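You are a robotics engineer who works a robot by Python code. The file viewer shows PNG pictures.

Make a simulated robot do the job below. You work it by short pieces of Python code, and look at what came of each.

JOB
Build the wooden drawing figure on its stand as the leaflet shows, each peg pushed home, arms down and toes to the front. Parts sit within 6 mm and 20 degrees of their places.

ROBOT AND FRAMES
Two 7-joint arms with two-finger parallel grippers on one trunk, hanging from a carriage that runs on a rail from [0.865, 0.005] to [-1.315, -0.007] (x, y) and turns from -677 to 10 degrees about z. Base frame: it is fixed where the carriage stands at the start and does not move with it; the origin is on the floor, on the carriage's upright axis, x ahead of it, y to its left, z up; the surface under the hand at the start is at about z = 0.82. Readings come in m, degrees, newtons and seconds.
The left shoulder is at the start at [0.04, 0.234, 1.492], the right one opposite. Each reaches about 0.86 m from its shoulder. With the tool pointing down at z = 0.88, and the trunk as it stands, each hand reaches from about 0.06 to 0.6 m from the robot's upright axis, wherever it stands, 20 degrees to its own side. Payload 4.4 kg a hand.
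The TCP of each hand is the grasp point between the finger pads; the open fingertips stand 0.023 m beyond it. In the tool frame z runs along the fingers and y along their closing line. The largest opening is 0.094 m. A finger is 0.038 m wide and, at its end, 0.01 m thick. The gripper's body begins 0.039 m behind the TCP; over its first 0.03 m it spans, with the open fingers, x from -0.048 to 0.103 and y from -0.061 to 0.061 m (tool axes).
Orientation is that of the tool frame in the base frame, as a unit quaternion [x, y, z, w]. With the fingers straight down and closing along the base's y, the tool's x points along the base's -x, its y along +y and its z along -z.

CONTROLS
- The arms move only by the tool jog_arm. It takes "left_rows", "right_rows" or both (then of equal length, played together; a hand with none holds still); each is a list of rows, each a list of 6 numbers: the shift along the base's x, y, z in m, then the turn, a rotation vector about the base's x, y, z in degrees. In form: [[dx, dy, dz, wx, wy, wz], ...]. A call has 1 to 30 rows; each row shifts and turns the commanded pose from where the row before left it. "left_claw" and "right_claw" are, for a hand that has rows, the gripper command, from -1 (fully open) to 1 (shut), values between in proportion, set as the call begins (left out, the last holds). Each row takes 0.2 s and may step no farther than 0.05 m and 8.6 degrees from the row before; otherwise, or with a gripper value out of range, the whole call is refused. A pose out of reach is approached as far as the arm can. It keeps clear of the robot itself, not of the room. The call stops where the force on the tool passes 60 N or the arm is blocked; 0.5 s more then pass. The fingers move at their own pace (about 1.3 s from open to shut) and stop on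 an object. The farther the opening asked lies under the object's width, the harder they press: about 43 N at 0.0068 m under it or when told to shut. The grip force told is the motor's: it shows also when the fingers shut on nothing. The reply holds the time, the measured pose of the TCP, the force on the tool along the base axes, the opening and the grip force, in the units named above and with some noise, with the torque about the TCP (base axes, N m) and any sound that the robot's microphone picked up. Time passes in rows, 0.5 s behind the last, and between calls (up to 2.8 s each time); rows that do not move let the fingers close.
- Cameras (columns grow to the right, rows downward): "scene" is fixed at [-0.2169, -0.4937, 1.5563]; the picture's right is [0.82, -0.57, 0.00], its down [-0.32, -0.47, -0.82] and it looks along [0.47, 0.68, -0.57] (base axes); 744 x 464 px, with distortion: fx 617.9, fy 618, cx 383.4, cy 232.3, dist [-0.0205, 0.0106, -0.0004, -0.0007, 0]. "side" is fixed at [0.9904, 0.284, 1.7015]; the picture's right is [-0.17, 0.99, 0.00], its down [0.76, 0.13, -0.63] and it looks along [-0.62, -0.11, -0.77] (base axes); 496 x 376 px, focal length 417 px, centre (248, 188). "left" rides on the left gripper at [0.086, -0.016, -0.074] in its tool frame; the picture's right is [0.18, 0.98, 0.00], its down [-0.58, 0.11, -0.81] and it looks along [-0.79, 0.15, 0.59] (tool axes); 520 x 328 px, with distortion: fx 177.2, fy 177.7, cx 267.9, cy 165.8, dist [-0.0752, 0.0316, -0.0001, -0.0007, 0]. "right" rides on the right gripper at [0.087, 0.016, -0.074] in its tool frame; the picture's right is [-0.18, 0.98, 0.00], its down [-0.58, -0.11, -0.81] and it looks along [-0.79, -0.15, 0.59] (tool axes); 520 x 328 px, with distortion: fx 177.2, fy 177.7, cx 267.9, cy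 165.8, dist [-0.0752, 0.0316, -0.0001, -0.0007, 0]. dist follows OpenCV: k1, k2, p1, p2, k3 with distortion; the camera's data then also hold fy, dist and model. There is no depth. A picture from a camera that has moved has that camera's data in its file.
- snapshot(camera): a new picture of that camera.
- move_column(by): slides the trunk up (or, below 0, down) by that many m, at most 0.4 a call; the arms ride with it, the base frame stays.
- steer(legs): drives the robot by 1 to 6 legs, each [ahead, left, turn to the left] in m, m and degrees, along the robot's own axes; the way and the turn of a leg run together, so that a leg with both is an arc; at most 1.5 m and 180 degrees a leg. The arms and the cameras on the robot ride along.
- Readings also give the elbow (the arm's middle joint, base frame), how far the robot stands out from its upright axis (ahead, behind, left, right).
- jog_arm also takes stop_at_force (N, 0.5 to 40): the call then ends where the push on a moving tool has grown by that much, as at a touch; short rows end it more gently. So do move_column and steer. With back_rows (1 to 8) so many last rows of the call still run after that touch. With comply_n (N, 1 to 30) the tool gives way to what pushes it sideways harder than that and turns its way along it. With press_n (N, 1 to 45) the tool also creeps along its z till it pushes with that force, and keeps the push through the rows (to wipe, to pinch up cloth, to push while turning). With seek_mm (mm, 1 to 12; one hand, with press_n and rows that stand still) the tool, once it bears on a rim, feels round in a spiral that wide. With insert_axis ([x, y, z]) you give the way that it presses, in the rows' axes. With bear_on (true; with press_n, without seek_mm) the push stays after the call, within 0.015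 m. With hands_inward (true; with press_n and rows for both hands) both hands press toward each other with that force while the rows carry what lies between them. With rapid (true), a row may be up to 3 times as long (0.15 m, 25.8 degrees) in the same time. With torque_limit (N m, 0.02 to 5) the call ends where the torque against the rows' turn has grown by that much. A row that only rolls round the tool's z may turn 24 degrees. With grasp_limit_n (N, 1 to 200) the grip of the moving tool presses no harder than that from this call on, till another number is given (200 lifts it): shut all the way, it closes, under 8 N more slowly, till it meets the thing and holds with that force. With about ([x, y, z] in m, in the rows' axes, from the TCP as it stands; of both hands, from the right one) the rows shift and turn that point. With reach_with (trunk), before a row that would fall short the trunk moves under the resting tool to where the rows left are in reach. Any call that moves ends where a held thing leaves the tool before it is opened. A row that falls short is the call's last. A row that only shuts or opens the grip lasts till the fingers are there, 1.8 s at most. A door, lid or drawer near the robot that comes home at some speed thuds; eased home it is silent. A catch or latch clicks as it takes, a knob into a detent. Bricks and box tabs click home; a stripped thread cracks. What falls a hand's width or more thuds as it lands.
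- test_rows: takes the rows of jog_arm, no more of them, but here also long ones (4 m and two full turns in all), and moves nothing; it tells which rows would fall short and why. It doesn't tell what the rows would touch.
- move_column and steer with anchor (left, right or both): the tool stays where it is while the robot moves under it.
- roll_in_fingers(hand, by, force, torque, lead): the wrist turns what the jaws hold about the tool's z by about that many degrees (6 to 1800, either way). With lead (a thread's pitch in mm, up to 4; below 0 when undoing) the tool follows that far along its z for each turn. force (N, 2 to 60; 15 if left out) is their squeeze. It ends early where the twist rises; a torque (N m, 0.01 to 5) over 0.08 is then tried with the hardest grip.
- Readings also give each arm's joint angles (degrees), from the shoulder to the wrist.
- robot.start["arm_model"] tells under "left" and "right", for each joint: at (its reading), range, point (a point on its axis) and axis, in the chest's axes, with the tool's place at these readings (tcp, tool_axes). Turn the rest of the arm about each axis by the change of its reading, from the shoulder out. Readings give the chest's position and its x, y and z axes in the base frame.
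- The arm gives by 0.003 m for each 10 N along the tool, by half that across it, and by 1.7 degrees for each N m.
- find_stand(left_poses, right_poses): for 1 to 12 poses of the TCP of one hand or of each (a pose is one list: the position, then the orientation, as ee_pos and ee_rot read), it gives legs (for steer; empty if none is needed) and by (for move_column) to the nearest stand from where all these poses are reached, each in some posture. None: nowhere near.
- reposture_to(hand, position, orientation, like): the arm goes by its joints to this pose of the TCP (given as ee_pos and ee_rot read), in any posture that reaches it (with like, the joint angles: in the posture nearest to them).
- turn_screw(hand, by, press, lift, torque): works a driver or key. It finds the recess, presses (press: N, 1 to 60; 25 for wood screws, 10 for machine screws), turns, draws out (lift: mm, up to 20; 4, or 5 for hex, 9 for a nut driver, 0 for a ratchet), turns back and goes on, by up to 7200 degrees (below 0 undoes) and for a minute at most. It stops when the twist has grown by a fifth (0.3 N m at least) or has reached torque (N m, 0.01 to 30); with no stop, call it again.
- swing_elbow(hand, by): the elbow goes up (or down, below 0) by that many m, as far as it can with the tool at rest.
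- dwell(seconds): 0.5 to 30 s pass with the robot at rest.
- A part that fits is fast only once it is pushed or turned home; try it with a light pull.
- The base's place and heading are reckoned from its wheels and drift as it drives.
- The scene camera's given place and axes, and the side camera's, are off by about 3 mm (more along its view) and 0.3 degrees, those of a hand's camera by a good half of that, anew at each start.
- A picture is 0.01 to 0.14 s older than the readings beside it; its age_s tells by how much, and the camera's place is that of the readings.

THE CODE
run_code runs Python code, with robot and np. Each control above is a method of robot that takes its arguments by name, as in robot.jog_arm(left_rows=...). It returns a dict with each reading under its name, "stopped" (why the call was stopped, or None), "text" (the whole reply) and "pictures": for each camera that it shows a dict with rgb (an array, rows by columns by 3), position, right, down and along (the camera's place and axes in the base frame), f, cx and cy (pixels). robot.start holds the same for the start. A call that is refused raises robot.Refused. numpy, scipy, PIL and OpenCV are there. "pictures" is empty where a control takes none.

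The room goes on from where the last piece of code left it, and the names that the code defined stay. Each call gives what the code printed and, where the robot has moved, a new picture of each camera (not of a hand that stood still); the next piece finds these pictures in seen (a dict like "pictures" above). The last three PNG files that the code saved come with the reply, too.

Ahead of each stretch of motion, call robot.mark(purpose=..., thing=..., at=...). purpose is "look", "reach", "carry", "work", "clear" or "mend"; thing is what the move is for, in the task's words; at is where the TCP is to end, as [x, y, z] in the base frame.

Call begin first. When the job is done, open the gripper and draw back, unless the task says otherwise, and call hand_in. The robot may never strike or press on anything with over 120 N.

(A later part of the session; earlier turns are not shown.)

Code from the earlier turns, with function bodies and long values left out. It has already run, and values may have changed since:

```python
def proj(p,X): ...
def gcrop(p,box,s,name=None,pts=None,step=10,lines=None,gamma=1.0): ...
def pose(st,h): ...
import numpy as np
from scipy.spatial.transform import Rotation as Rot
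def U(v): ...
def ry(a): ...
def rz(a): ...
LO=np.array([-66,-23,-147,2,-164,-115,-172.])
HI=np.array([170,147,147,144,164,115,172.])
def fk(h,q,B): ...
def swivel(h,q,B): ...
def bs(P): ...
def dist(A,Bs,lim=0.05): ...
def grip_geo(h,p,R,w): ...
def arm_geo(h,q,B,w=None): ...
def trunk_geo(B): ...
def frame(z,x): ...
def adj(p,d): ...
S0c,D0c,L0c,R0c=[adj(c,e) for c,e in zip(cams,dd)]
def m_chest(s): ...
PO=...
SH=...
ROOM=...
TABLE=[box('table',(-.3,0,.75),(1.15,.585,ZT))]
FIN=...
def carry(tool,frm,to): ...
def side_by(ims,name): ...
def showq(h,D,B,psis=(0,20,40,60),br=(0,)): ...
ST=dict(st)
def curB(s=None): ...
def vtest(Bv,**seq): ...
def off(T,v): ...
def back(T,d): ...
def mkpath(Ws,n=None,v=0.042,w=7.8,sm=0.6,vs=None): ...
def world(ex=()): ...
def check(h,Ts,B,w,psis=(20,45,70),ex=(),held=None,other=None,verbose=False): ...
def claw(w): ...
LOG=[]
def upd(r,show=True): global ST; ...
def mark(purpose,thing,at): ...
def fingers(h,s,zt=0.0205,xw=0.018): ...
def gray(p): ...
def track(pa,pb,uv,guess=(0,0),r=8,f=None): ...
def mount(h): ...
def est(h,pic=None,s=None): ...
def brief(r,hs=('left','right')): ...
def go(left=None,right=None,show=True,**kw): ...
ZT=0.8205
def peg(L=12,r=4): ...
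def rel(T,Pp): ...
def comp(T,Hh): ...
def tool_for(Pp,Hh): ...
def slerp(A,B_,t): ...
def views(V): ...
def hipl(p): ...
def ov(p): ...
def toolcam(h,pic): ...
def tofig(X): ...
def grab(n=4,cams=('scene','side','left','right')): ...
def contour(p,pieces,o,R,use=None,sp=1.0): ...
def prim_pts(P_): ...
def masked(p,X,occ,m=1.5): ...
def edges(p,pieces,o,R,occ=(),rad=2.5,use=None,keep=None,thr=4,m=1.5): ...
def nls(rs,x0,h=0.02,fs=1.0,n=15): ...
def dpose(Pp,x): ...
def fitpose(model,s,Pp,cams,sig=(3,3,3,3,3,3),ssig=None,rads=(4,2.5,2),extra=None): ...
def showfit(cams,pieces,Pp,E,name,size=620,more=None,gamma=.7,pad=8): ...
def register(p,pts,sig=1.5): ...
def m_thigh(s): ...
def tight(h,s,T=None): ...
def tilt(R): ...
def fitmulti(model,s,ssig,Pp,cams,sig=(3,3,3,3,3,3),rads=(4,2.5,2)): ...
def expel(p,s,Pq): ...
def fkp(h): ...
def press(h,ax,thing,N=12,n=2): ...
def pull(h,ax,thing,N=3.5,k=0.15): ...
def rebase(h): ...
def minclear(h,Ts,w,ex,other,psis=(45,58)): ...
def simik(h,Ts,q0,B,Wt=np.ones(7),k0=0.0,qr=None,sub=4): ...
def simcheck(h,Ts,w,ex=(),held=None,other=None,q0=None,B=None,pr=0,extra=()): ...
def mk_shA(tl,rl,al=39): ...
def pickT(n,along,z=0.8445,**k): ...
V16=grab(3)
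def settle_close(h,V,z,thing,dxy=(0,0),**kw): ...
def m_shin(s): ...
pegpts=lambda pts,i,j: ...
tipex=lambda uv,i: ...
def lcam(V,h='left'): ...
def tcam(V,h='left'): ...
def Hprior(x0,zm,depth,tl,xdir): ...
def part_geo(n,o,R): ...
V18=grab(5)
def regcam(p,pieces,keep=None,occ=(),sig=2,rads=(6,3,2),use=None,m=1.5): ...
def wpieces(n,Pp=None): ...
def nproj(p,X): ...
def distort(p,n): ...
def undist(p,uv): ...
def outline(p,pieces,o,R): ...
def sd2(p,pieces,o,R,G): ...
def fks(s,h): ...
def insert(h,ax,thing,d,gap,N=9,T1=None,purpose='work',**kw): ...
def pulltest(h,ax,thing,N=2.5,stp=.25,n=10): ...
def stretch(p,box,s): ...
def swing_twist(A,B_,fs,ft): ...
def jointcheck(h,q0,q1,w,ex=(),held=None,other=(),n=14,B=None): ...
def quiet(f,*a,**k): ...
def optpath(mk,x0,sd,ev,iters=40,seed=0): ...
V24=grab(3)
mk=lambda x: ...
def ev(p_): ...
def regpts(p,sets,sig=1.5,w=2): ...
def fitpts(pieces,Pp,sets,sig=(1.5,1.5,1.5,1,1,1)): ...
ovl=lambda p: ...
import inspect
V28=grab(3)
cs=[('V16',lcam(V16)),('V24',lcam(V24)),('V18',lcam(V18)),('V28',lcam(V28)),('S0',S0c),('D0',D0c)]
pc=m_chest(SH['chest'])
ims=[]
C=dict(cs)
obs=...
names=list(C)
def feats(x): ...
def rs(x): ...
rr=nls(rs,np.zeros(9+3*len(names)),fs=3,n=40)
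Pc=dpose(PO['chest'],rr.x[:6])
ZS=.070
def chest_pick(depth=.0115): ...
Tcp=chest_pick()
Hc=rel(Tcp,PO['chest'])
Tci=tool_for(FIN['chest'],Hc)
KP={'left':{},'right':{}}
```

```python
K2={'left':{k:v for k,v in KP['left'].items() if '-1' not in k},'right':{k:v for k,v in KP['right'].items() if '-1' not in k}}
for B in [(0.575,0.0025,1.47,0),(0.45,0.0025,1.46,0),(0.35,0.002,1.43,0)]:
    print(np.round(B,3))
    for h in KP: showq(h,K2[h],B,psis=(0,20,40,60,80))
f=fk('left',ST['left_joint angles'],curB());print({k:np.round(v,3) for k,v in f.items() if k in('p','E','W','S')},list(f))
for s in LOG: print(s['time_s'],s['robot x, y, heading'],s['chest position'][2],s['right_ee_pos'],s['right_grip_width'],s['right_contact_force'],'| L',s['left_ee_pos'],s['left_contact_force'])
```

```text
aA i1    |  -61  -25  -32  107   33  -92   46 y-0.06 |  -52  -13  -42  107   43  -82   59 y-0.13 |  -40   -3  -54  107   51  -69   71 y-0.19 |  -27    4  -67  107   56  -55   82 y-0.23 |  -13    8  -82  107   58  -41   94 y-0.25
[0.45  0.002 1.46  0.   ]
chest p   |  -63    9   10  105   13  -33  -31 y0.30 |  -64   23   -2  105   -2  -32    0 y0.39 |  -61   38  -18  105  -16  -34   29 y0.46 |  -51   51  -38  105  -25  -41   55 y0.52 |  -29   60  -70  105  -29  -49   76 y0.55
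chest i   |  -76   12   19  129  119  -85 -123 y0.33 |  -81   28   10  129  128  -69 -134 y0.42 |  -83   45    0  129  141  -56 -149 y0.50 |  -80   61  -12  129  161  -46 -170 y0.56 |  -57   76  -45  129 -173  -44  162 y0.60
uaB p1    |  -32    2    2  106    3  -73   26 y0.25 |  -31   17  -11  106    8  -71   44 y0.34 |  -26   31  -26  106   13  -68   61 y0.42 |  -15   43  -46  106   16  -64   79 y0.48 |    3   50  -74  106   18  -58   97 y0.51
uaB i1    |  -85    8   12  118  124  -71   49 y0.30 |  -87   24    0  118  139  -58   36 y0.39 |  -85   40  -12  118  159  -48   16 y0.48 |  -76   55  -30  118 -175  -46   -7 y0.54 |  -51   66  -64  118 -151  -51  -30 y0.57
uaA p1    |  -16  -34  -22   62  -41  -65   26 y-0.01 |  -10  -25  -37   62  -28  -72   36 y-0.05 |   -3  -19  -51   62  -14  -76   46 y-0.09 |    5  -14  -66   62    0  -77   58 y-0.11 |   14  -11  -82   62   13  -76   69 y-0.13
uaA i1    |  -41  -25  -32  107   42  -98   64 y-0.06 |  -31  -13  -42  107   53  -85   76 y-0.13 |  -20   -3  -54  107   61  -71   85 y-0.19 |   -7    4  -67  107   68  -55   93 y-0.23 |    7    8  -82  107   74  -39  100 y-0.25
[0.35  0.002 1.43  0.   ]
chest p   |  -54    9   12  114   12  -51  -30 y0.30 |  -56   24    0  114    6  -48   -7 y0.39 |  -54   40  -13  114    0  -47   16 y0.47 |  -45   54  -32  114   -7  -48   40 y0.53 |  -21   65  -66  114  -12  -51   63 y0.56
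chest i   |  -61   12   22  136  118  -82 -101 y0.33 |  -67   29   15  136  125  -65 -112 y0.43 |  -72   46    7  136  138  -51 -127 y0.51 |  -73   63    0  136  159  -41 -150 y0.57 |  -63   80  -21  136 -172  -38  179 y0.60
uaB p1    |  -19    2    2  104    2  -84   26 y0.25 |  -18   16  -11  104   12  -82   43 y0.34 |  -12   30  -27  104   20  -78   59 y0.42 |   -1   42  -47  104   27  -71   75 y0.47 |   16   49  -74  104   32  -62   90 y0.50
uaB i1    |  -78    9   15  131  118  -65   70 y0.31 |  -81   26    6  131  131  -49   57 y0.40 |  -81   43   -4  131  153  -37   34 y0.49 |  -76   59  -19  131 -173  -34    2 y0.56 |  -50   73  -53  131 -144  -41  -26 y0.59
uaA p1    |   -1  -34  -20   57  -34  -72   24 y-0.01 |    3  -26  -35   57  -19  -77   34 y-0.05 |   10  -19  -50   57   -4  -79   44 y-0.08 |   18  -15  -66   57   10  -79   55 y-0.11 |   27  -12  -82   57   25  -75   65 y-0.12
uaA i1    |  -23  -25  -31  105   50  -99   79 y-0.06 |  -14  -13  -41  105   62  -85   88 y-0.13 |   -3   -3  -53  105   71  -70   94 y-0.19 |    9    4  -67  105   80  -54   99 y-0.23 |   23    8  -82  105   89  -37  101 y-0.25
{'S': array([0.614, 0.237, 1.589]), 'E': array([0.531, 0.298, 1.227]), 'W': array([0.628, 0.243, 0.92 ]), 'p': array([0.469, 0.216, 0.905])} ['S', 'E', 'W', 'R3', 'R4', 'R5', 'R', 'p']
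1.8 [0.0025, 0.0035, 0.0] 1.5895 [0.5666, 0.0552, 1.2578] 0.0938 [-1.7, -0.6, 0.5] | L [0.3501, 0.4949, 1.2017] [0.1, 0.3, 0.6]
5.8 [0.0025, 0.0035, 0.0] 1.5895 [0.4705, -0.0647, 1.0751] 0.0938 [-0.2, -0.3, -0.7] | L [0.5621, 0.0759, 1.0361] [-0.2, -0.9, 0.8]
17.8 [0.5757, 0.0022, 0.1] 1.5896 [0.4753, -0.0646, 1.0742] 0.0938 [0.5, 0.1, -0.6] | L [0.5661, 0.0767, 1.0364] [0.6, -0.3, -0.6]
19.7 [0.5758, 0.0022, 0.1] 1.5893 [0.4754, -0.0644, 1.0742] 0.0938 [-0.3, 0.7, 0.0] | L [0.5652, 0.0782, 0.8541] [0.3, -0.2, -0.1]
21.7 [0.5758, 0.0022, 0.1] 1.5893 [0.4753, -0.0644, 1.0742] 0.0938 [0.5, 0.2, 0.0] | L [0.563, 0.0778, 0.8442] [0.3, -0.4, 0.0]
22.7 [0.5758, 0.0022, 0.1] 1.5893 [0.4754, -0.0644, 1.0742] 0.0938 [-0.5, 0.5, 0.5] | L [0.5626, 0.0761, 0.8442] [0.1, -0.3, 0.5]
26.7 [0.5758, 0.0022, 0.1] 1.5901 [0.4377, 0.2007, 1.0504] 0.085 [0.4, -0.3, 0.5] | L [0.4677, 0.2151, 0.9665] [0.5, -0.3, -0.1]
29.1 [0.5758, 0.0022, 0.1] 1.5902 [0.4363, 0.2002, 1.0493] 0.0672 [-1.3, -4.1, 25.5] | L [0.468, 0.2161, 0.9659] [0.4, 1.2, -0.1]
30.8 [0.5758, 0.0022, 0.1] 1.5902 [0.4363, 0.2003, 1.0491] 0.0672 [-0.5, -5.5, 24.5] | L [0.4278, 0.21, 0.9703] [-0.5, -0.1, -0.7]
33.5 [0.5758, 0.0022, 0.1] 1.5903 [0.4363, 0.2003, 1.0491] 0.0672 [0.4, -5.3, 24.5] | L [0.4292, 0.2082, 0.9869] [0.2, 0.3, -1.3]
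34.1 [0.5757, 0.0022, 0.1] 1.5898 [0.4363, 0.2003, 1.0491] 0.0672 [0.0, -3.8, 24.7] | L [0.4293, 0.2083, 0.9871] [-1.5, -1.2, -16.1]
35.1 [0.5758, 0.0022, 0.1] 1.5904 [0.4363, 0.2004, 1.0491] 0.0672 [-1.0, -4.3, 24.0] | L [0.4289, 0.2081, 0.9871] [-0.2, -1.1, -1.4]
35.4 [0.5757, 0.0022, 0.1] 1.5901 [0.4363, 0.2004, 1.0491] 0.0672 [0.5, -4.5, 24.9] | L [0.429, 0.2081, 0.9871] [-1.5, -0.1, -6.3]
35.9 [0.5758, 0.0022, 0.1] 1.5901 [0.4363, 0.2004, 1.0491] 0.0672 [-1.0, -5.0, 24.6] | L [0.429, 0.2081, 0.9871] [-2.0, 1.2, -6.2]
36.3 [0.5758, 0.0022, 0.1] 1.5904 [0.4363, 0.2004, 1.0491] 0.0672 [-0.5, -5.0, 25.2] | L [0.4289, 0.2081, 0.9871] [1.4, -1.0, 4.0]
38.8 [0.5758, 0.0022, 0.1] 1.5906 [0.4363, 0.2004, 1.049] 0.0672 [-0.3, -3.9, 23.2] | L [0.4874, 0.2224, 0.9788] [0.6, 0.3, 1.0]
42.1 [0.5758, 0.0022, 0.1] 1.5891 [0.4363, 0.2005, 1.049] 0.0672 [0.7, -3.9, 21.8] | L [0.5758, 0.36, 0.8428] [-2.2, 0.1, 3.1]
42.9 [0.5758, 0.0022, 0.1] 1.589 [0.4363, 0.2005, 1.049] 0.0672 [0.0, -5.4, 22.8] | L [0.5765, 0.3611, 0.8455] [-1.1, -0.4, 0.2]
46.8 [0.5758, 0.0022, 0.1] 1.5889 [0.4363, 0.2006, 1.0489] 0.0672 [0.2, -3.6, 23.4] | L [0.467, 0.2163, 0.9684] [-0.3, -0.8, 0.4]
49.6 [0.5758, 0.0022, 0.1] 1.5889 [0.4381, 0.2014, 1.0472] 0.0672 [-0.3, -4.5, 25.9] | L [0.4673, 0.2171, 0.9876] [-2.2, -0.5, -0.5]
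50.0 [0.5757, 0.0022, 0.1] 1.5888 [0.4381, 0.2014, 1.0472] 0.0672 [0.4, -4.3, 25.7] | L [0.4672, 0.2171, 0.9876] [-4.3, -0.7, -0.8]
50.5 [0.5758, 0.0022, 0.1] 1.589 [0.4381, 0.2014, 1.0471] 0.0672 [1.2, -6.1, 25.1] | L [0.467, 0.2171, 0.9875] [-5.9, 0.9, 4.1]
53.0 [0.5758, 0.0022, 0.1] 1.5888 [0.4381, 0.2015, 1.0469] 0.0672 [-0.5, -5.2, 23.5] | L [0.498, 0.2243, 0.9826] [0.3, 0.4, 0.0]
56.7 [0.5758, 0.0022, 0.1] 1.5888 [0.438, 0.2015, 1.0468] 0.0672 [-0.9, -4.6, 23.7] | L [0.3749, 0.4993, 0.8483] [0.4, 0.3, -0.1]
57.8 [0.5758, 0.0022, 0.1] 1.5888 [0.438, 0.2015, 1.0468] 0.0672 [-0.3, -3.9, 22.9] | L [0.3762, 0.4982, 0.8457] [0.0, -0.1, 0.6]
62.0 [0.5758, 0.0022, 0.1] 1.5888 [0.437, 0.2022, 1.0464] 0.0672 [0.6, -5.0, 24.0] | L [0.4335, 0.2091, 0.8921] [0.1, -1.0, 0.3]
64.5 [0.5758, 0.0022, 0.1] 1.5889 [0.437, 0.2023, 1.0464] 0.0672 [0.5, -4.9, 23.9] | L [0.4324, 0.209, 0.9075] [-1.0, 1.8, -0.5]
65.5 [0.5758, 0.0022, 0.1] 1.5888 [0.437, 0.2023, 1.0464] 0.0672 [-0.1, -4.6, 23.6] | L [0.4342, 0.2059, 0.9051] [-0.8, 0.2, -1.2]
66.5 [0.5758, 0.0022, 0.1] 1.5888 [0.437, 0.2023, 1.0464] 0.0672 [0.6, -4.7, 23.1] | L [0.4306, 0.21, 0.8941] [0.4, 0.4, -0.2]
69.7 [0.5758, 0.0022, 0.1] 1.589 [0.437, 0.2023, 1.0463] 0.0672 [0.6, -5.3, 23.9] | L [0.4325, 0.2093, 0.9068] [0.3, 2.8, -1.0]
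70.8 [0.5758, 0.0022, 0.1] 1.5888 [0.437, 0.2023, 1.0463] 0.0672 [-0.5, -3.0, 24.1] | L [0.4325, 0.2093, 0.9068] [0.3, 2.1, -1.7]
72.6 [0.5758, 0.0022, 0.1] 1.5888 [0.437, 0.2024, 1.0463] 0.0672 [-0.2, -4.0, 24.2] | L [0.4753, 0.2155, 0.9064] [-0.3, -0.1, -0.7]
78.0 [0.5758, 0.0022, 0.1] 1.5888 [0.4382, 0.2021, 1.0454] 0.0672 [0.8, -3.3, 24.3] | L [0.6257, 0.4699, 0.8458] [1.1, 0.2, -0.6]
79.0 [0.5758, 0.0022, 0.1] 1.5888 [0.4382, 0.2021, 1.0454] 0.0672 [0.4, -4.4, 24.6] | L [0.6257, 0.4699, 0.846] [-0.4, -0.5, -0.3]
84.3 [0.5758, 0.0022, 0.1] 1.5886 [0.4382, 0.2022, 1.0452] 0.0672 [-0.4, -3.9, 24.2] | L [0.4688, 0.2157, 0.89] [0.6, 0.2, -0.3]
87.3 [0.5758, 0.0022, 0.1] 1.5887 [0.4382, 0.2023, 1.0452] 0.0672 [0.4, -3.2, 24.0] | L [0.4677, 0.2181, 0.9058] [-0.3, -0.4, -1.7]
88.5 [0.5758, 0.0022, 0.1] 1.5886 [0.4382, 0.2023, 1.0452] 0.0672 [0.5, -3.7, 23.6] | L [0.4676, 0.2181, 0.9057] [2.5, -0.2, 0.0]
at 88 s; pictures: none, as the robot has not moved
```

```python
for B in [(0.575,0.0025,1.49,0),(0.575,0.0025,1.46,0),(0.40,0.002,1.47,0)]:
    print(np.round(B,3))
    showq('left',{k:v for k,v in KP['left'].items() if k in('chest p','uaB p1')},B,psis=(0,20,40,60))
    showq('right',{k:v for k,v in KP['right'].items() if ' p' in k},B,psis=(30,45,60,75))
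    print(vtest(B,right=[back(pose(ST,'right'),.08),off(KP['right']['uaA p1'],[0,0,.15]),KP['right']['uaA p1']]))
for B in [(0.40,0.0025,1.62,0),(0.35,0.0025,1.60,0),(0.25,0.002,1.60,0)]:
    print(np.round(B,3))
    showq('left',{k:v for k,v in KP['left'].items() if k!='chest p'},B,psis=(10,25,40,55))
    showq('right',{k:v for k,v in KP['right'].items() if ' i' in k},B,psis=(30,45,60,75))
print(swivel('right',np.array(ST['right_joint angles']),curB()))
```

```text
[0.575 0.002 1.49  0.   ]
chest p   |  -67    9    7   88   21  -12  -39 y0.30 |  -67   22   -7   88  -32  -13   28 y0.37 |  -63   34  -24   88  -51  -24   62 y0.44 |  -54   45  -46   88  -53  -36   80 y0.49
uaB p1    |  -46    2    2  103    3  -56   26 y0.25 |  -45   16  -11  103    3  -55   46 y0.34 |  -40   30  -27  103    3  -54   66 y0.41 |  -29   42  -47  103    2  -53   86 y0.47
uaA p1    |  -22  -22  -44   61  -34  -64   46 y-0.07 |  -16  -17  -55   61  -25  -68   53 y-0.09 |  -10  -14  -66   61  -15  -71   62 y-0.11 |   -3  -12  -78   61   -5  -73   70 y-0.12
uaA p-1   |  -22  -22  -44   61  -34  -64 -133 y-0.07 |  -16  -17  -55   61  -25  -68 -126 y-0.09 |  -10  -14  -66   61  -15  -71 -117 y-0.11 |   -3  -12  -78   61   -5  -73 -109 y-0.12
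right hand would fall short: row 2, 3 (row 2: the arm would meet the robot's body; short by 0.01 m and 6.0 degrees; the last pose is in reach with the trunk moved by -0.1 m; with reach_with the robot looks for a place from which the rows are in reach)
[0.575 0.002 1.46  0.   ]
chest p   |  -72    9    8   94   19  -14  -36 y0.30 |  -72   22   -5   94  -28  -15   25 y0.38 |  -68   36  -22   94  -48  -26   59 y0.45 |  -58   47  -43   94  -52  -38   78 y0.50
uaB p1    |  -49    2    2  110    3  -60   26 y0.25 |  -48   17  -10  110    3  -59   46 y0.34 |  -43   31  -25  110    3  -58   66 y0.42 |  -32   44  -45  110    2  -57   87 y0.48
uaA p1    |  -25  -21  -46   69  -34  -69   44 y-0.07 |  -18  -16  -56   69  -25  -74   52 y-0.10 |  -11  -12  -67   69  -15  -77   61 y-0.12 |   -3  -10  -78   69   -5  -79   70 y-0.13
uaA p-1   |  -25  -21  -46   69  -34  -69 -135 y-0.07 |  -18  -16  -56   69  -25  -74 -127 y-0.10 |  -11  -12  -67   69  -15  -77 -118 y-0.12 |   -3  -10  -78   69   -5  -79 -109 y-0.13
right hand would fall short: row 2, 3 (row 2: the arm would meet the robot's body; short by 0.011 m and 6.0 degrees; the last pose is in reach with the trunk moved by -0.05 m; with reach_with the robot looks for a place from which the rows are in reach)
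[0.4   0.002 1.47  0.   ]
chest p   |  -56    9   10  105   12  -40  -31 y0.30 |  -57   23   -2  105    2  -37   -4 y0.39 |  -54   38  -17  105   -8  -38   22 y0.46 |  -44   51  -38  105  -16  -42   47 y0.52
uaB p1    |  -25    2    2  100    3  -75   26 y0.25 |  -23   16  -11  100   10  -73   43 y0.34 |  -18   29  -28  100   16  -69   59 y0.41 |   -7   41  -48  100   21  -64   76 y0.47
uaA p1    |    0  -23  -42   54  -17  -71   41 y-0.06 |    5  -19  -54   54   -6  -73   48 y-0.08 |   11  -16  -66   54    4  -73   56 y-0.10 |   17  -14  -77   54   15  -72   63 y-0.11
uaA p-1   |    0  -23  -42   54  -17  -71 -138 y-0.06 |    5  -19  -54   54   -6  -73 -131 y-0.08 |   11  -16  -66   54    4  -73 -123 y-0.10 |   17  -14  -77   54   15  -72 -116 y-0.11
right hand would fall short: row 2, 3 (row 2: the arm would meet the robot's body; short by 0.083 m and 47.0 degrees; the last pose is in reach with the trunk moved by -0.05 m; with reach_with the robot looks for a place from which the rows are in reach)
[0.4   0.002 1.62  0.   ]
chest i   |  -53   18    5   99  118  -81 -133 y0.36 |  -53   29   -5   99  128  -71 -139 y0.42 |  -50   39  -17   99  141  -62 -149 y0.47 |  -44   49  -32   99  156  -56 -161 y0.51
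uaB p1    |  -11    6   -7   59    6  -47   32 y0.28 |   -9   13  -21   59   12  -46   43 y0.31 |   -6   19  -35   59   17  -44   54 y0.34 |    0   24  -50   59   22  -41   65 y0.37
uaB i1    |  -59   15    0   91  128  -67   43 y0.34 |  -58   25  -11   91  142  -59   34 y0.39 |  -55   34  -24   91  158  -54   22 y0.44 |  -48   43  -39   91  177  -51    8 y0.48
uaB p-1   |  -11    6   -7   59    6  -47 -147 y0.28 |   -9   13  -21   59   12  -46 -136 y0.31 |   -6   19  -35   59   17  -44 -125 y0.34 |    0   24  -50   59   22  -41 -114 y0.37
uaB i-1   |  -59   15    0   91  128  -67 -136 y0.34 |  -58   25  -11   91  142  -59 -145 y0.39 |  -55   34  -24   91  158  -54 -157 y0.44 |  -48   43  -39   91  177  -51 -171 y0.48
uaA i1    |  -13  -10  -40   71   71  -73   55 y-0.14 |   -7   -4  -52   71   82  -64   57 y-0.18 |    0    0  -64   71   93  -54   58 y-0.20 |    7    2  -77   71  107  -45   56 y-0.22
uaA i-1   |  -13  -10  -40   71   71  -73 -124 y-0.14 |   -7   -4  -52   71   82  -64 -122 y-0.18 |    0    0  -64   71   93  -54 -121 y-0.20 |    7    2  -77   71  107  -45 -123 y-0.22
[0.35  0.002 1.6   0.   ]
chest i   |  -49   18    6  104  117  -79 -124 y0.36 |  -50   29   -3  104  127  -68 -131 y0.42 |  -47   40  -15  104  139  -59 -141 y0.47 |  -41   50  -29  104  155  -53 -153 y0.52
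uaB p1    |   -6    6   -7   60    7  -53   32 y0.28 |   -5   13  -21   60   13  -51   42 y0.31 |   -1   19  -35   60   20  -49   52 y0.35 |    3   25  -50   60   25  -46   62 y0.37
uaB i1    |  -58   15    1   98  125  -63   51 y0.34 |  -57   26   -8   98  139  -54   42 y0.40 |  -54   36  -21   98  156  -48   29 y0.45 |  -47   45  -36   98  176  -45   13 y0.49
uaB p-1   |   -6    6   -7   60    7  -53 -147 y0.28 |   -5   13  -21   60   13  -51 -137 y0.31 |   -1   19  -35   60   20  -49 -127 y0.35 |    3   25  -50   60   25  -46 -117 y0.37
uaB i-1   |  -58   15    1   98  125  -63 -128 y0.34 |  -57   26   -8   98  139  -54 -137 y0.40 |  -54   36  -21   98  156  -48 -150 y0.45 |  -47   45  -36   98  176  -45 -166 y0.49
uaA i1    |   -7  -10  -40   72   73  -74   60 y-0.14 |   -1   -4  -52   72   84  -65   62 y-0.18 |    5    0  -64   72   96  -56   62 y-0.20 |   13    2  -77   72  110  -46   59 y-0.22
uaA i-1   |   -7  -10  -40   72   73  -74 -119 y-0.14 |   -1   -4  -52   72   84  -65 -117 y-0.18 |    5    0  -64   72   96  -56 -117 y-0.20 |   13    2  -77   72  110  -46 -120 y-0.22
[0.25  0.002 1.6   0.   ]
chest i   |  -36   18    5  102  114  -78 -113 y0.36 |  -36   29   -4  102  125  -67 -119 y0.42 |  -33   40  -16  102  137  -58 -128 y0.47 |  -27   50  -31  102  153  -51 -141 y0.51
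uaB p1    |   10    5   -8   40    8  -50   30 y0.27 |   11   10  -23   40   18  -49   37 y0.29 |   13   14  -37   40   27  -46   44 y0.31 |   17   17  -53   40   36  -43   50 y0.33
uaB i1    |  -48   15    2  101  119  -59   66 y0.34 |  -47   26   -8  101  133  -49   57 y0.40 |  -44   37  -20  101  151  -42   43 y0.45 |  -37   46  -35  101  173  -38   25 y0.50
uaB p-1   |   10    5   -8   40    8  -50 -149 y0.27 |   11   10  -23   40   18  -49 -142 y0.29 |   13   14  -37   40   27  -46 -135 y0.31 |   17   17  -53   40   36  -43 -129 y0.33
uaB i-1   |  -48   15    2  101  119  -59 -113 y0.34 |  -47   26   -8  101  133  -49 -122 y0.40 |  -44   37  -20  101  151  -42 -136 y0.45 |  -37   46  -35  101  173  -38 -154 y0.50
uaA i1    |    7  -12  -38   58   81  -76   58 y-0.13 |   11   -7  -51   58   94  -68   59 y-0.16 |   17   -4  -63   58  107  -61   57 y-0.18 |   24   -1  -76   58  122  -53   53 y-0.19
uaA i-1   |    7  -12  -38   58   81  -76 -121 y-0.13 |   11   -7  -51   58   94  -68 -120 y-0.16 |   17   -4  -63   58  107  -61 -122 y-0.18 |   24   -1  -76   58  122  -53 -126 y-0.19
50.836865398402864
at 88 s; pictures: scene, side
```

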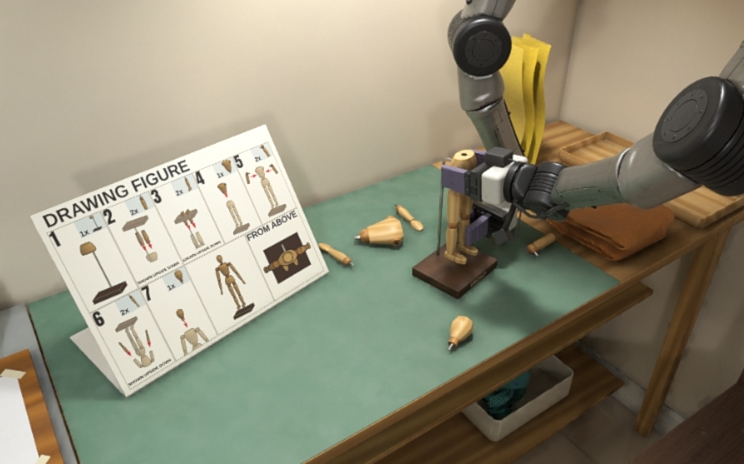

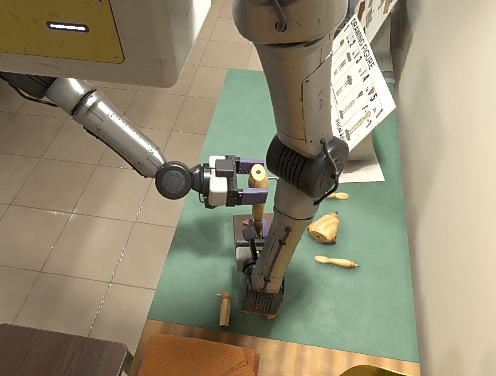

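```python
def twist_path(A,B_,ps,fs,ft,extra=0):
    a,b=A[:,2],B_[:,2];ax=np.cross(a,b);ang=np.arctan2(np.linalg.norm(ax),a@b);Sw=lambda f:Rot.from_rotvec(U(ax)*ang*f).as_matrix()
    M=(Sw(1)@A).T@B_;tw=np.arctan2(M[1,0],M[0,0])+extra*2*np.pi
    return [(np.array(p,float),Sw(s)@A@rz(tw*t)) for p,s,t in zip(ps,fs,ft)],np.degrees(tw)
TR0=est('right');TL0=est('left');TAp=KP['right']['uaA p1']
Rb=back(TR0,.07)
for ex in(0,1,-1):
    Ws,tw=twist_path(TR0[1],TAp[1],[(0.50,0.10,1.04),(0.57,0.11,1.03),TAp[0]+[0,0,.15]],[.33,.66,1],[.33,.66,1],ex);print(ex,tw)
    p=mkpath([TR0,Rb]+Ws);simcheck('right',p,.06)
```

```text
0 94.50451064453966
right n 20 step 0.033 7.6 err 0.0012 maxdq 15 minmargin 0 min|q6| 35 qend [-29 -23 -44  75 -38 -71  40] psi 25 
    grip (-0.0039, 'tip', 'pelvis', 0) arm (0.1, None, None, 0) part (9,) other (0.1, None, None, 0)
1 454.50451064453966
right n 62 step 0.034 7.8 err 0.6807 maxdq 340 minmargin 0 min|q6| 29 qend [ -29  -23  -44   75  142   71 -140] psi 25 
    grip (-0.0039, 'tip', 'pelvis', 0) arm (-0.0088, 'wrist', 'wall2', 57) part (9,) other (0.1, None, None, 0)
-1 -265.49548935546034
right n 39 step 0.033 7.8 err 0.0990 maxdq 7 minmargin 0 min|q6| 33 qend [  55  -23 -147   77   66  -47 -172] psi 167 
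    grip (-0.0039, 'tip', 'pelvis', 0) arm (0.1, None, None, 0) part (9,) other (0.1, None, None, 0)
at 88 s; pictures: none, as the robot has not moved
```

```python
Ws,tw=twist_path(TR0[1],TAp[1],[(0.50,0.10,1.04),(0.57,0.11,1.02),TAp[0]+[0,0,.10]],[.33,.66,1],[.33,.66,1],0)
Rs=[Rb]+Ws+[TAp]
La=off(Tcp,[0,0,.1])
for B in [(0.575,0.0025,1.52,0),(0.575,0.0025,1.49,0),(0.575,0.0025,1.45,0),(0.5,0.0025,1.49,0),(0.5,0.0025,1.45,0),(0.40,0.002,1.50,0),(0.40,0.002,1.47,0),(0.40,0.002,1.44,0),(0.32,0.002,1.47,0),(0.32,0.002,1.43,0)]:
    print(B,vtest(B,right=Rs,left=[La,La,La,La,Tcp]))
```

```text
(0.575, 0.0025, 1.52, 0) right hand would fall short: row 4, 5 (row 4: the arm would meet the robot's body; short by 0.127 m and 42.0 degrees; the last pose is in reach with the trunk moved by -0.1 m; with reach_with the robot looks for a place from which the rows are in reach)
(0.575, 0.0025, 1.49, 0) right hand would fall short: row 4, 5 (row 4: the arm would meet the robot's body; short by 0.117 m and 39.0 degrees; the last pose is in reach with the trunk moved by -0.1 m; with reach_with the robot looks for a place from which the rows are in reach)
(0.575, 0.0025, 1.45, 0) right hand would fall short: row 4, 5 (row 4: the arm would meet the robot's body; short by 0.108 m and 36.0 degrees; the last pose is in reach with the trunk moved by -0.05 m; with reach_with the robot looks for a place from which the rows are in reach)
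(0.5, 0.0025, 1.49, 0) right hand would fall short: row 4, 5 (row 4: the arm would meet the robot's body; short by 0.094 m and 31.0 degrees; the last pose is in reach with the trunk moved by -0.05 m; with reach_with the robot looks for a place from which the rows are in reach)
(0.5, 0.0025, 1.45, 0) right hand would fall short: row 4 (row 4: the arm would meet the robot's body; short by 0.103 m and 34.0 degrees; the last pose is in reach with the trunk moved by -0.05 m; with reach_with the robot looks for a place from which the rows are in reach)
(0.4, 0.002, 1.5, 0) right hand would fall short: row 4, 5 (row 4: the arm would meet the robot's body; short by 0.05 m and 17.0 degrees; the last pose is in reach with the trunk moved by -0.05 m; with reach_with the robot looks for a place from which the rows are in reach)
(0.4, 0.002, 1.47, 0) right hand would fall short: row 4 (row 4: the arm would meet the robot's body; short by 0.049 m and 16.0 degrees; the last pose is in reach with the trunk moved by -0.05 m; with reach_with the robot looks for a place from which the rows are in reach)
(0.4, 0.002, 1.44, 0) right hand would fall short: row 4 (row 4: the arm would meet the robot's body; short by 0.051 m and 17.0 degrees; another posture of the arm reaches the last pose; with reach_with the robot looks for a place from which the rows are in reach)
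(0.32, 0.002, 1.47, 0) right hand would fall short: row 4, 5 (row 4: the arm would meet the robot's body; short by 0.025 m and 9.0 degrees; the last pose is in reach with the trunk moved by -0.1 m; with reach_with the robot looks for a place from which the rows are in reach)
(0.32, 0.002, 1.43, 0) right hand would fall short: row 4 (row 4: the arm would meet the robot's body; short by 0.024 m and 8.0 degrees; another posture of the arm reaches the last pose; with reach_with the robot looks for a place from which the rows are in reach)
at 88 s; pictures: scene, side
```

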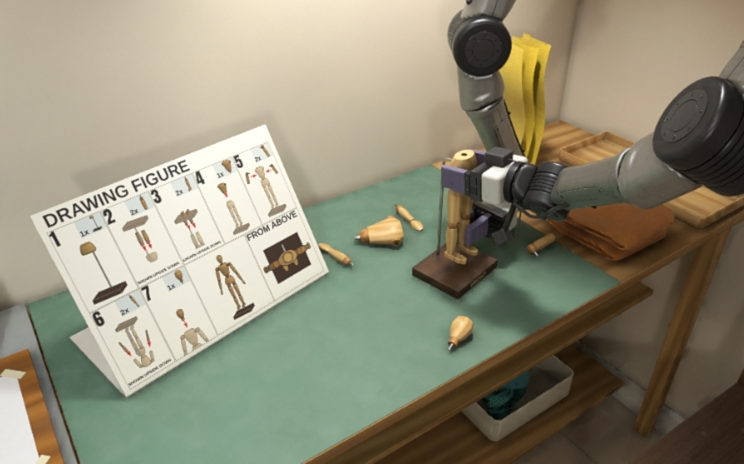

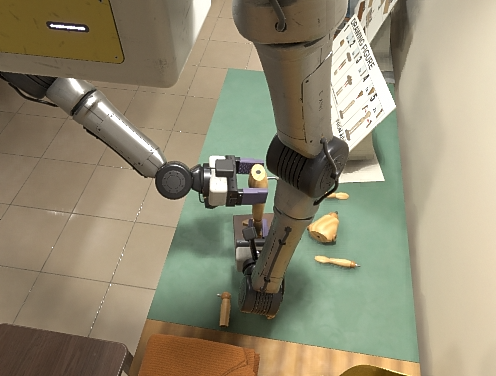

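```python
side_by([gcrop(D0c,(0,0,496,376),1.8,step=50),gcrop(views(V28)[1],(0,0,496,376),1.8,step=50)],'a.png')
print([(g[1]) for g in ROOM])
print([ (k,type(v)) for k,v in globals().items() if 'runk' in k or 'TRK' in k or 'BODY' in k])
for g in arm_geo('left',ST['left_joint angles'],curB())+grip_geo('left',*TL0,.02): print(g[1],[np.round(x,3) if not callable(x) else 'f' for x in g[2:]] if len(str(g))<600 else len(g))
```

```text
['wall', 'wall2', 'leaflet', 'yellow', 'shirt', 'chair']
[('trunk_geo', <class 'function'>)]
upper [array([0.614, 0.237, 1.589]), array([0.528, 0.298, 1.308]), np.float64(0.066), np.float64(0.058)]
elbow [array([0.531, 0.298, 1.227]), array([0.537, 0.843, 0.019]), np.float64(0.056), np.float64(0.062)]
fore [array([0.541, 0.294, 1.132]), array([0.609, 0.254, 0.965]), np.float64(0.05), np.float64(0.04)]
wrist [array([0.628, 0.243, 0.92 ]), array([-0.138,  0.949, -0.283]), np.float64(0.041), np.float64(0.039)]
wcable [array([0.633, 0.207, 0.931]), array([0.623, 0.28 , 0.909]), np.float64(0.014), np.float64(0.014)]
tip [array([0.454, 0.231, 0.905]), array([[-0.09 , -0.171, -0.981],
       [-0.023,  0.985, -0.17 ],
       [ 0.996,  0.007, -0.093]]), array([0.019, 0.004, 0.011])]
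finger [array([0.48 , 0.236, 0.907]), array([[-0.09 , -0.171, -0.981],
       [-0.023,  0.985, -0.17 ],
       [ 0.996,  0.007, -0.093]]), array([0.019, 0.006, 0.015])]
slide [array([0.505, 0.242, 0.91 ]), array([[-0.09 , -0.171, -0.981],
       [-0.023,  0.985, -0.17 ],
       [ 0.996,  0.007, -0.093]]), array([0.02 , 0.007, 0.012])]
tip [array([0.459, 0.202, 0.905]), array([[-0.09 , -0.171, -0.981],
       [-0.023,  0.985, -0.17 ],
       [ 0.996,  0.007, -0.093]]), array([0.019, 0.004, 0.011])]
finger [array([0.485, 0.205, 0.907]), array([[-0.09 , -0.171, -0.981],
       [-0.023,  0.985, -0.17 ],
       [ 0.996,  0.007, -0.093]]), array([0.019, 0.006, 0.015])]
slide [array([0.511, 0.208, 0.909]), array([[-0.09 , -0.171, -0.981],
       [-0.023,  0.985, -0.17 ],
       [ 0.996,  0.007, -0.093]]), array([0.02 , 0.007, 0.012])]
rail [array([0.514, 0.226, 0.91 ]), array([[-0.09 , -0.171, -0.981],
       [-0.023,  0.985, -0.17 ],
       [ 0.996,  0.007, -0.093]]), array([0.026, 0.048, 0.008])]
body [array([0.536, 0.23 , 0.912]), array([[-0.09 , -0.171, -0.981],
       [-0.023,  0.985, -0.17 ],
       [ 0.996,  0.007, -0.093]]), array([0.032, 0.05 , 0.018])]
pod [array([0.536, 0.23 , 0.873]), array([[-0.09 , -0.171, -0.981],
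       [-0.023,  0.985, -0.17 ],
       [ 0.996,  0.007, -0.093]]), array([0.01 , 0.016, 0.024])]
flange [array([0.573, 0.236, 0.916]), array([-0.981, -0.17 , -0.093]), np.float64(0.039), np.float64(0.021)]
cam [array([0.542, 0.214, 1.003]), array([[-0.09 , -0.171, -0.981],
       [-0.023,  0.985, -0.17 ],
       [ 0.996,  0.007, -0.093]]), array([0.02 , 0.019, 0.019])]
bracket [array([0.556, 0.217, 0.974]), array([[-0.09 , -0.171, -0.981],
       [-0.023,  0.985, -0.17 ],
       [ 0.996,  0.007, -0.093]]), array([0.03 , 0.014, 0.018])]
at 88 s; pictures: a.png
```

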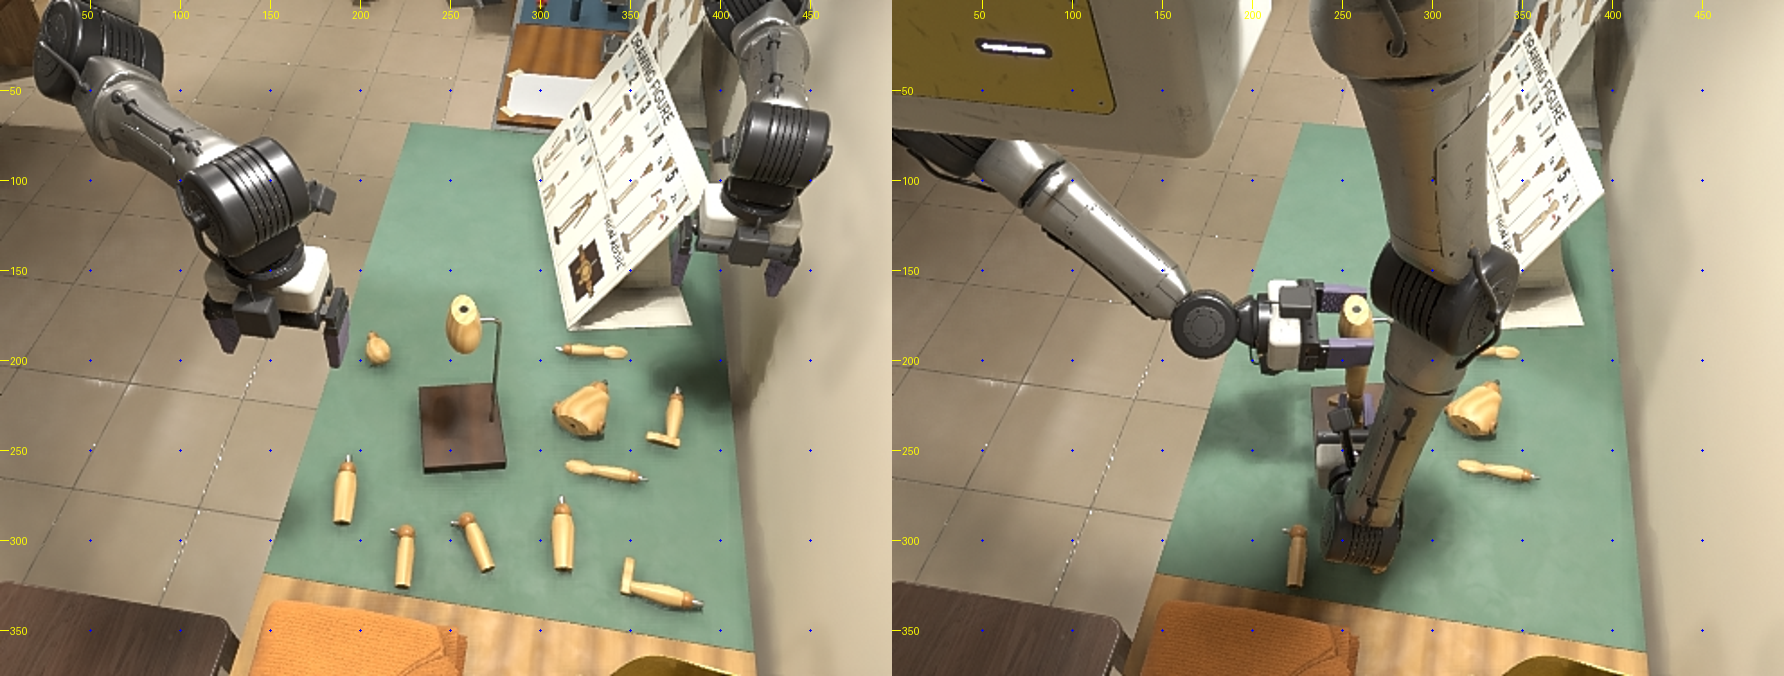

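```python
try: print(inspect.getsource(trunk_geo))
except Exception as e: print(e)
def chest_pick(tl=30,bx=-.008,bz=.013,rollf=1.0):
    o,R=PO['chest'];c=o-R[:,2]*ZS
    Rt=frame(-R[:,0],R[:,2])@ry(np.radians(tl))
    return c-Rt@np.array([bx,0,bz]),Rt
def lowest(T,w):
    P=np.array([[sx*.019,sy*(w/2+.010),.023] for sx in(1,-1) for sy in(1,-1)]);return (T[0]+P@T[1].T)[:,2].min()-ZT
for tl,bx,bz in[(0,0,.0115),(20,-.006,.013),(30,-.008,.013),(40,-.010,.013),(50,-.010,.012)]:
    T=chest_pick(tl,bx,bz);Ti=tool_for(FIN['chest'],rel(T,PO['chest']))
    print(tl,T[0],'low %.4f'%lowest(T,.088),dist(grip_geo('left',*T,.088),world(('chest',))),dist([g for g in grip_geo('left',*T,.088) if g[1] not in('tip','finger')],part_geo('chest',*PO['chest'])+TABLE))
    showq('left',{'p':T,'i':Ti,'i+':off(Ti,[0,0,.025])},curB(),psis=(20,33,45,60))
```

```text
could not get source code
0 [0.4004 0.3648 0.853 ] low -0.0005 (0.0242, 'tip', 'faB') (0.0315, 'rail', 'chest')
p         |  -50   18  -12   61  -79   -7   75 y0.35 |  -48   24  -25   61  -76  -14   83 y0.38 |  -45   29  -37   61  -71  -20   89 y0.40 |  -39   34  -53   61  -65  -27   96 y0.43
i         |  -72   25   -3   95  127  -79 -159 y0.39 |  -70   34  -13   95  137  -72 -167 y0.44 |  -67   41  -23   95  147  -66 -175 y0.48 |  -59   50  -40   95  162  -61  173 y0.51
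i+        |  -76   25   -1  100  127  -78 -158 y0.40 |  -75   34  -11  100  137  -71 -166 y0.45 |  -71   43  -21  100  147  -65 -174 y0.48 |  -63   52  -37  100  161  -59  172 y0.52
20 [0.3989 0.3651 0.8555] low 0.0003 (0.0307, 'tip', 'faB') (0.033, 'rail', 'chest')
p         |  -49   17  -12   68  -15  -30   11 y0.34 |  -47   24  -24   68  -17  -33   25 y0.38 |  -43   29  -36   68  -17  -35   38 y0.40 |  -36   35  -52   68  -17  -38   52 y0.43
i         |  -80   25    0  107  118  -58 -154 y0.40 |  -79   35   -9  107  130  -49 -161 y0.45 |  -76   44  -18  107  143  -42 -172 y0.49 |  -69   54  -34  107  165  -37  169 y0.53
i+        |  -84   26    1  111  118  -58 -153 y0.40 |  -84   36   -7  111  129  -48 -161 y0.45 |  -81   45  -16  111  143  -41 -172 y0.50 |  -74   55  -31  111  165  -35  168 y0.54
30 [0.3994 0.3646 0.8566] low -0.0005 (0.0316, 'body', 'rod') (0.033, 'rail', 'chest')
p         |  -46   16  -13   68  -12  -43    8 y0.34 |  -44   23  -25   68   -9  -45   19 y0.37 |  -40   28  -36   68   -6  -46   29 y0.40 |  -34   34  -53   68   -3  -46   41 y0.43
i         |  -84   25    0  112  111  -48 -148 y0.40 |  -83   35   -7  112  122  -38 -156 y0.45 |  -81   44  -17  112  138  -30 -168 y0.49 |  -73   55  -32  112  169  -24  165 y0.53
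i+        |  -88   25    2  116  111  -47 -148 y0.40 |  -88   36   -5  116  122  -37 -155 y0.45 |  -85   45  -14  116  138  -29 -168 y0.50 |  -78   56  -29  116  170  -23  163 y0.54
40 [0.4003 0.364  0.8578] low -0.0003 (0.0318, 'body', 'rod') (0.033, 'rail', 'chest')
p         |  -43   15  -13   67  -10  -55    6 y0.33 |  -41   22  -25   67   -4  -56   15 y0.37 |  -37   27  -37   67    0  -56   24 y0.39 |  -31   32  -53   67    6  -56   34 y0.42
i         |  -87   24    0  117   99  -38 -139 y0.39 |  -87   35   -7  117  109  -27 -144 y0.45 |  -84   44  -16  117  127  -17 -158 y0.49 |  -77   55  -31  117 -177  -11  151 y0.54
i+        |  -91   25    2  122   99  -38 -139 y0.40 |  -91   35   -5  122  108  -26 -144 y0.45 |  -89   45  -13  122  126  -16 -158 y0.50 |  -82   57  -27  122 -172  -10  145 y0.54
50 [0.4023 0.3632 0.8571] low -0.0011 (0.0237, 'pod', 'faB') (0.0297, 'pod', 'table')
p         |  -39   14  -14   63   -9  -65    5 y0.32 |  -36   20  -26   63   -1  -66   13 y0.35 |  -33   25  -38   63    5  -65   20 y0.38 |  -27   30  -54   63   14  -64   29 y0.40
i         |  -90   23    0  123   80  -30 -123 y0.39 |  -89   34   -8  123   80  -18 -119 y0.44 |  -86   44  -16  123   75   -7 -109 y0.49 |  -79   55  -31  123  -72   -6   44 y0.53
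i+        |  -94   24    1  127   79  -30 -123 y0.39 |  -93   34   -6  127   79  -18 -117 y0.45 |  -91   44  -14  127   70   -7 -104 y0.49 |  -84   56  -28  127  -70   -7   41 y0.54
at 88 s; pictures: none, as the robot has not moved
```

```python
def flipz(Pp): return Pp[0],Pp[1]@rz(np.pi)
def fa_keys(n,tg,along,cam,tl):
    z=ZT+.001+.023*np.cos(np.radians(tl))+.019*abs(np.sin(np.radians(tl)))
    T=pickT(n,along,z=z,cam=cam,tilt=tl);return T,carry(T,PO[n],FIN[tg])
D={}
for cam in(1,-1):
  for tl in(0,15):
    T,Ti=fa_keys('faA','faL',40,cam,-tl*cam);D['L c%d t%d'%(cam,tl)]=Ti
    print(cam,tl,Ti[0],Ti[1][:,2])
for cam in(1,-1):
  for tl in(0,15,-15):
    T,Ti=fa_keys('faB','faR',40,cam,-tl*cam);D['R c%d t%d'%(cam,tl)]=Ti
    print(cam,tl,Ti[0],Ti[1][:,2])
for B in [(0.33,0.002,1.625,0),(0.42,0.002,1.625,0),(0.52,0.002,1.625,0)]:
    print(B);showq('left',D,B,psis=(10,30,50,70))
```

```text
1 0 [0.5226 0.2312 1.0446] [-0.8778 -0.3463 -0.3308]
1 15 [0.5244 0.2321 1.0513] [-0.7651 -0.3114 -0.5636]
-1 0 [0.5226 0.2312 1.0446] [-0.8778 -0.3463 -0.3308]
-1 15 [0.5244 0.2321 1.0513] [-0.7651 -0.3114 -0.5636]
1 0 [0.3501 0.1857 1.0464] [ 0.9023  0.2681 -0.3375]
1 15 [0.3481 0.185  1.0529] [ 0.787   0.237  -0.5697]
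1 -15 [0.3445 0.1841 1.0426] [ 0.9562  0.2809 -0.0824]
-1 0 [0.3501 0.1857 1.0464] [ 0.9023  0.2681 -0.3375]
-1 15 [0.3481 0.185  1.0529] [ 0.787   0.237  -0.5697]
-1 -15 [0.3445 0.1841 1.0426] [ 0.9562  0.2809 -0.0824]
(0.33, 0.002, 1.625, 0)
L c1 t0   |   -3    9   -5   71   40 -131   28 y0.29 |    0   19  -23   71   62 -121   37 y0.35 |    5   29  -42   71   80 -110   42 y0.40 |   16   35  -65   71   95  -97   42 y0.43
L c1 t15  |   -9    9   -4   85   35 -124   29 y0.30 |   -6   22  -21   85   55 -114   40 y0.37 |    0   33  -40   85   71 -101   47 y0.42 |   13   40  -63   85   85  -87   50 y0.46
L c-1 t0  |   -3    9   -5   71   40 -131 -151 y0.29 |    0   19  -23   71   62 -121 -142 y0.35 |    5   29  -42   71   80 -110 -137 y0.40 |   16   35  -65   71   95  -97 -137 y0.43
L c-1 t15  |   -9    9   -4   85   35 -124 -150 y0.30 |   -6   22  -21   85   55 -114 -139 y0.37 |    0   33  -40   85   71 -101 -132 y0.42 |   13   40  -63   85   85  -87 -129 y0.46
R c1 t0   |  -56   -1  -13   85 -144  -49  -29 y0.22 |  -51   10  -29   85 -123  -59  -41 y0.29 |  -43   20  -47   85 -107  -72  -48 y0.34 |  -31   27  -67   85  -92  -86  -51 y0.38
R c1 t15  |  -60    0  -14   97 -124  -32  -48 y0.23 |  -55   12  -29   97 -104  -47  -58 y0.30 |  -46   23  -46   97  -90  -62  -61 y0.37 |  -33   31  -66   97  -79  -78  -60 y0.41
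R c1 t-15  |  -50   -2  -13   71 -154  -69  -20 y0.21 |  -46    7  -30   71 -135  -76  -31 y0.27 |  -39   16  -48   71 -118  -86  -39 y0.32 |  -29   21  -68   71 -103  -98  -43 y0.35
R c-1 t0  |  -56   -1  -13   85 -144  -49  150 y0.22 |  -51   10  -29   85 -123  -59  138 y0.29 |  -43   20  -47   85 -107  -72  131 y0.34 |  -31   27  -67   85  -92  -86  128 y0.38
R c-1 t15  |  -60    0  -14   97 -124  -32  131 y0.23 |  -55   12  -29   97 -104  -47  121 y0.30 |  -46   23  -46   97  -90  -62  118 y0.37 |  -33   31  -66   97  -79  -78  119 y0.41
R c-1 t-15  |  -50   -2  -13   71 -154  -69  159 y0.21 |  -46    7  -30   71 -135  -76  148 y0.27 |  -39   16  -48   71 -118  -86  140 y0.32 |  -29   21  -68   71 -103  -98  136 y0.35
(0.42, 0.002, 1.625, 0)
L c1 t0   |  -16   10   -4   82   40 -129   28 y0.30 |  -14   22  -21   82   60 -118   38 y0.37 |   -6   32  -40   82   77 -105   44 y0.42 |    5   40  -63   82   91  -91   45 y0.46
L c1 t15  |  -22   10   -3   95   34 -121   28 y0.30 |  -19   24  -19   95   53 -110   40 y0.38 |  -11   36  -37   95   67  -97   48 y0.44 |    1   45  -61   95   80  -82   53 y0.48
L c-1 t0  |  -16   10   -4   82   40 -129 -151 y0.30 |  -14   22  -21   82   60 -118 -141 y0.37 |   -6   32  -40   82   77 -105 -135 y0.42 |    5   40  -63   82   91  -91 -134 y0.46
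L c-1 t15  |  -22   10   -3   95   34 -121 -151 y0.30 |  -19   24  -19   95   53 -110 -139 y0.38 |  -11   36  -37   95   67  -97 -131 y0.44 |    1   45  -61   95   80  -82 -126 y0.48
R c1 t0   |  -60   -1  -13   76 -151  -60  -20 y0.22 |  -56    8  -30   76 -131  -68  -31 y0.28 |  -48   17  -48   76 -114  -79  -39 y0.33 |  -38   23  -68   76  -99  -92  -43 y0.36
R c1 t15  |  -66    0  -13   89 -140  -41  -31 y0.22 |  -61   11  -29   89 -118  -53  -43 y0.30 |  -53   21  -46   89 -101  -67  -49 y0.35 |  -41   28  -67   89  -88  -81  -51 y0.39
R c1 t-15  |  -52   -3  -12   60 -157  -82  -15 y0.21 |  -49    5  -30   60 -139  -87  -24 y0.26 |  -43   12  -49   60 -123  -95  -31 y0.29 |  -35   17  -69   60 -106 -105  -35 y0.32
R c-1 t0  |  -60   -1  -13   76 -151  -60  159 y0.22 |  -56    8  -30   76 -131  -68  148 y0.28 |  -48   17  -48   76 -114  -79  140 y0.33 |  -38   23  -68   76  -99  -92  136 y0.36
R c-1 t15  |  -66    0  -13   89 -140  -41  148 y0.22 |  -61   11  -29   89 -118  -53  136 y0.30 |  -53   21  -46   89 -101  -67  130 y0.35 |  -41   28  -67   89  -88  -81  128 y0.39
R c-1 t-15  |  -52   -3  -12   60 -157  -82  164 y0.21 |  -49    5  -30   60 -139  -87  155 y0.26 |  -43   12  -49   60 -123  -95  148 y0.29 |  -35   17  -69   60 -106 -105  144 y0.32
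(0.52, 0.002, 1.625, 0)
L c1 t0   |  -30   10   -3   90   38 -124   25 y0.30 |  -27   23  -19   90   57 -112   36 y0.38 |  -20   35  -38   90   72  -99   43 y0.44 |   -6   43  -61   90   85  -84   46 y0.47
L c1 t15  |  -36   10   -3  101   32 -114   25 y0.31 |  -33   25  -17  101   48 -104   38 y0.39 |  -25   38  -35  101   61  -90   48 y0.45 |  -11   47  -59  101   72  -75   54 y0.50
L c-1 t0  |  -30   10   -3   90   38 -124 -154 y0.30 |  -27   23  -19   90   57 -112 -143 y0.38 |  -20   35  -38   90   72  -99 -136 y0.44 |   -6   43  -61   90   85  -84 -133 y0.47
L c-1 t15  |  -36   10   -3  101   32 -114 -154 y0.31 |  -33   25  -17  101   48 -104 -141 y0.39 |  -25   38  -35  101   61  -90 -131 y0.45 |  -11   47  -59  101   72  -75 -125 y0.50
R c1 t0   |  -61   -2  -12   59 -156  -76  -12 y0.21 |  -57    5  -30   59 -137  -81  -21 y0.26 |  -51   12  -49   59 -120  -90  -27 y0.29 |  -43   17  -69   59 -103  -99  -31 y0.32
R c1 t15  |  -69   -1  -13   74 -150  -55  -18 y0.22 |  -65    8  -29   74 -129  -63  -29 y0.28 |  -57   17  -48   74 -111  -74  -36 y0.33 |  -47   23  -68   74  -95  -87  -39 y0.36
R c1 t-15  |  -49   -5  -11   35 -158 -101   -7 y0.20 |  -47    0  -30   35 -140 -104  -13 y0.22 |  -43    4  -50   35 -123 -109  -17 y0.24 |  -38    7  -70   35 -105 -115  -20 y0.25
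R c-1 t0  |  -61   -2  -12   59 -156  -76  167 y0.21 |  -57    5  -30   59 -137  -81  158 y0.26 |  -51   12  -49   59 -120  -90  152 y0.29 |  -43   17  -69   59 -103  -99  148 y0.32
R c-1 t15  |  -69   -1  -13   74 -150  -55  161 y0.22 |  -65    8  -29   74 -129  -63  150 y0.28 |  -57   17  -48   74 -111  -74  143 y0.33 |  -47   23  -68   74  -95  -87  140 y0.36
R c-1 t-15  |  -49   -5  -11   35 -158 -101  172 y0.20 |  -47    0  -30   35 -140 -104  166 y0.22 |  -43    4  -50   35 -123 -109  162 y0.24 |  -38    7  -70   35 -105 -115  159 y0.25
at 88 s; pictures: none, as the robot has not moved
```

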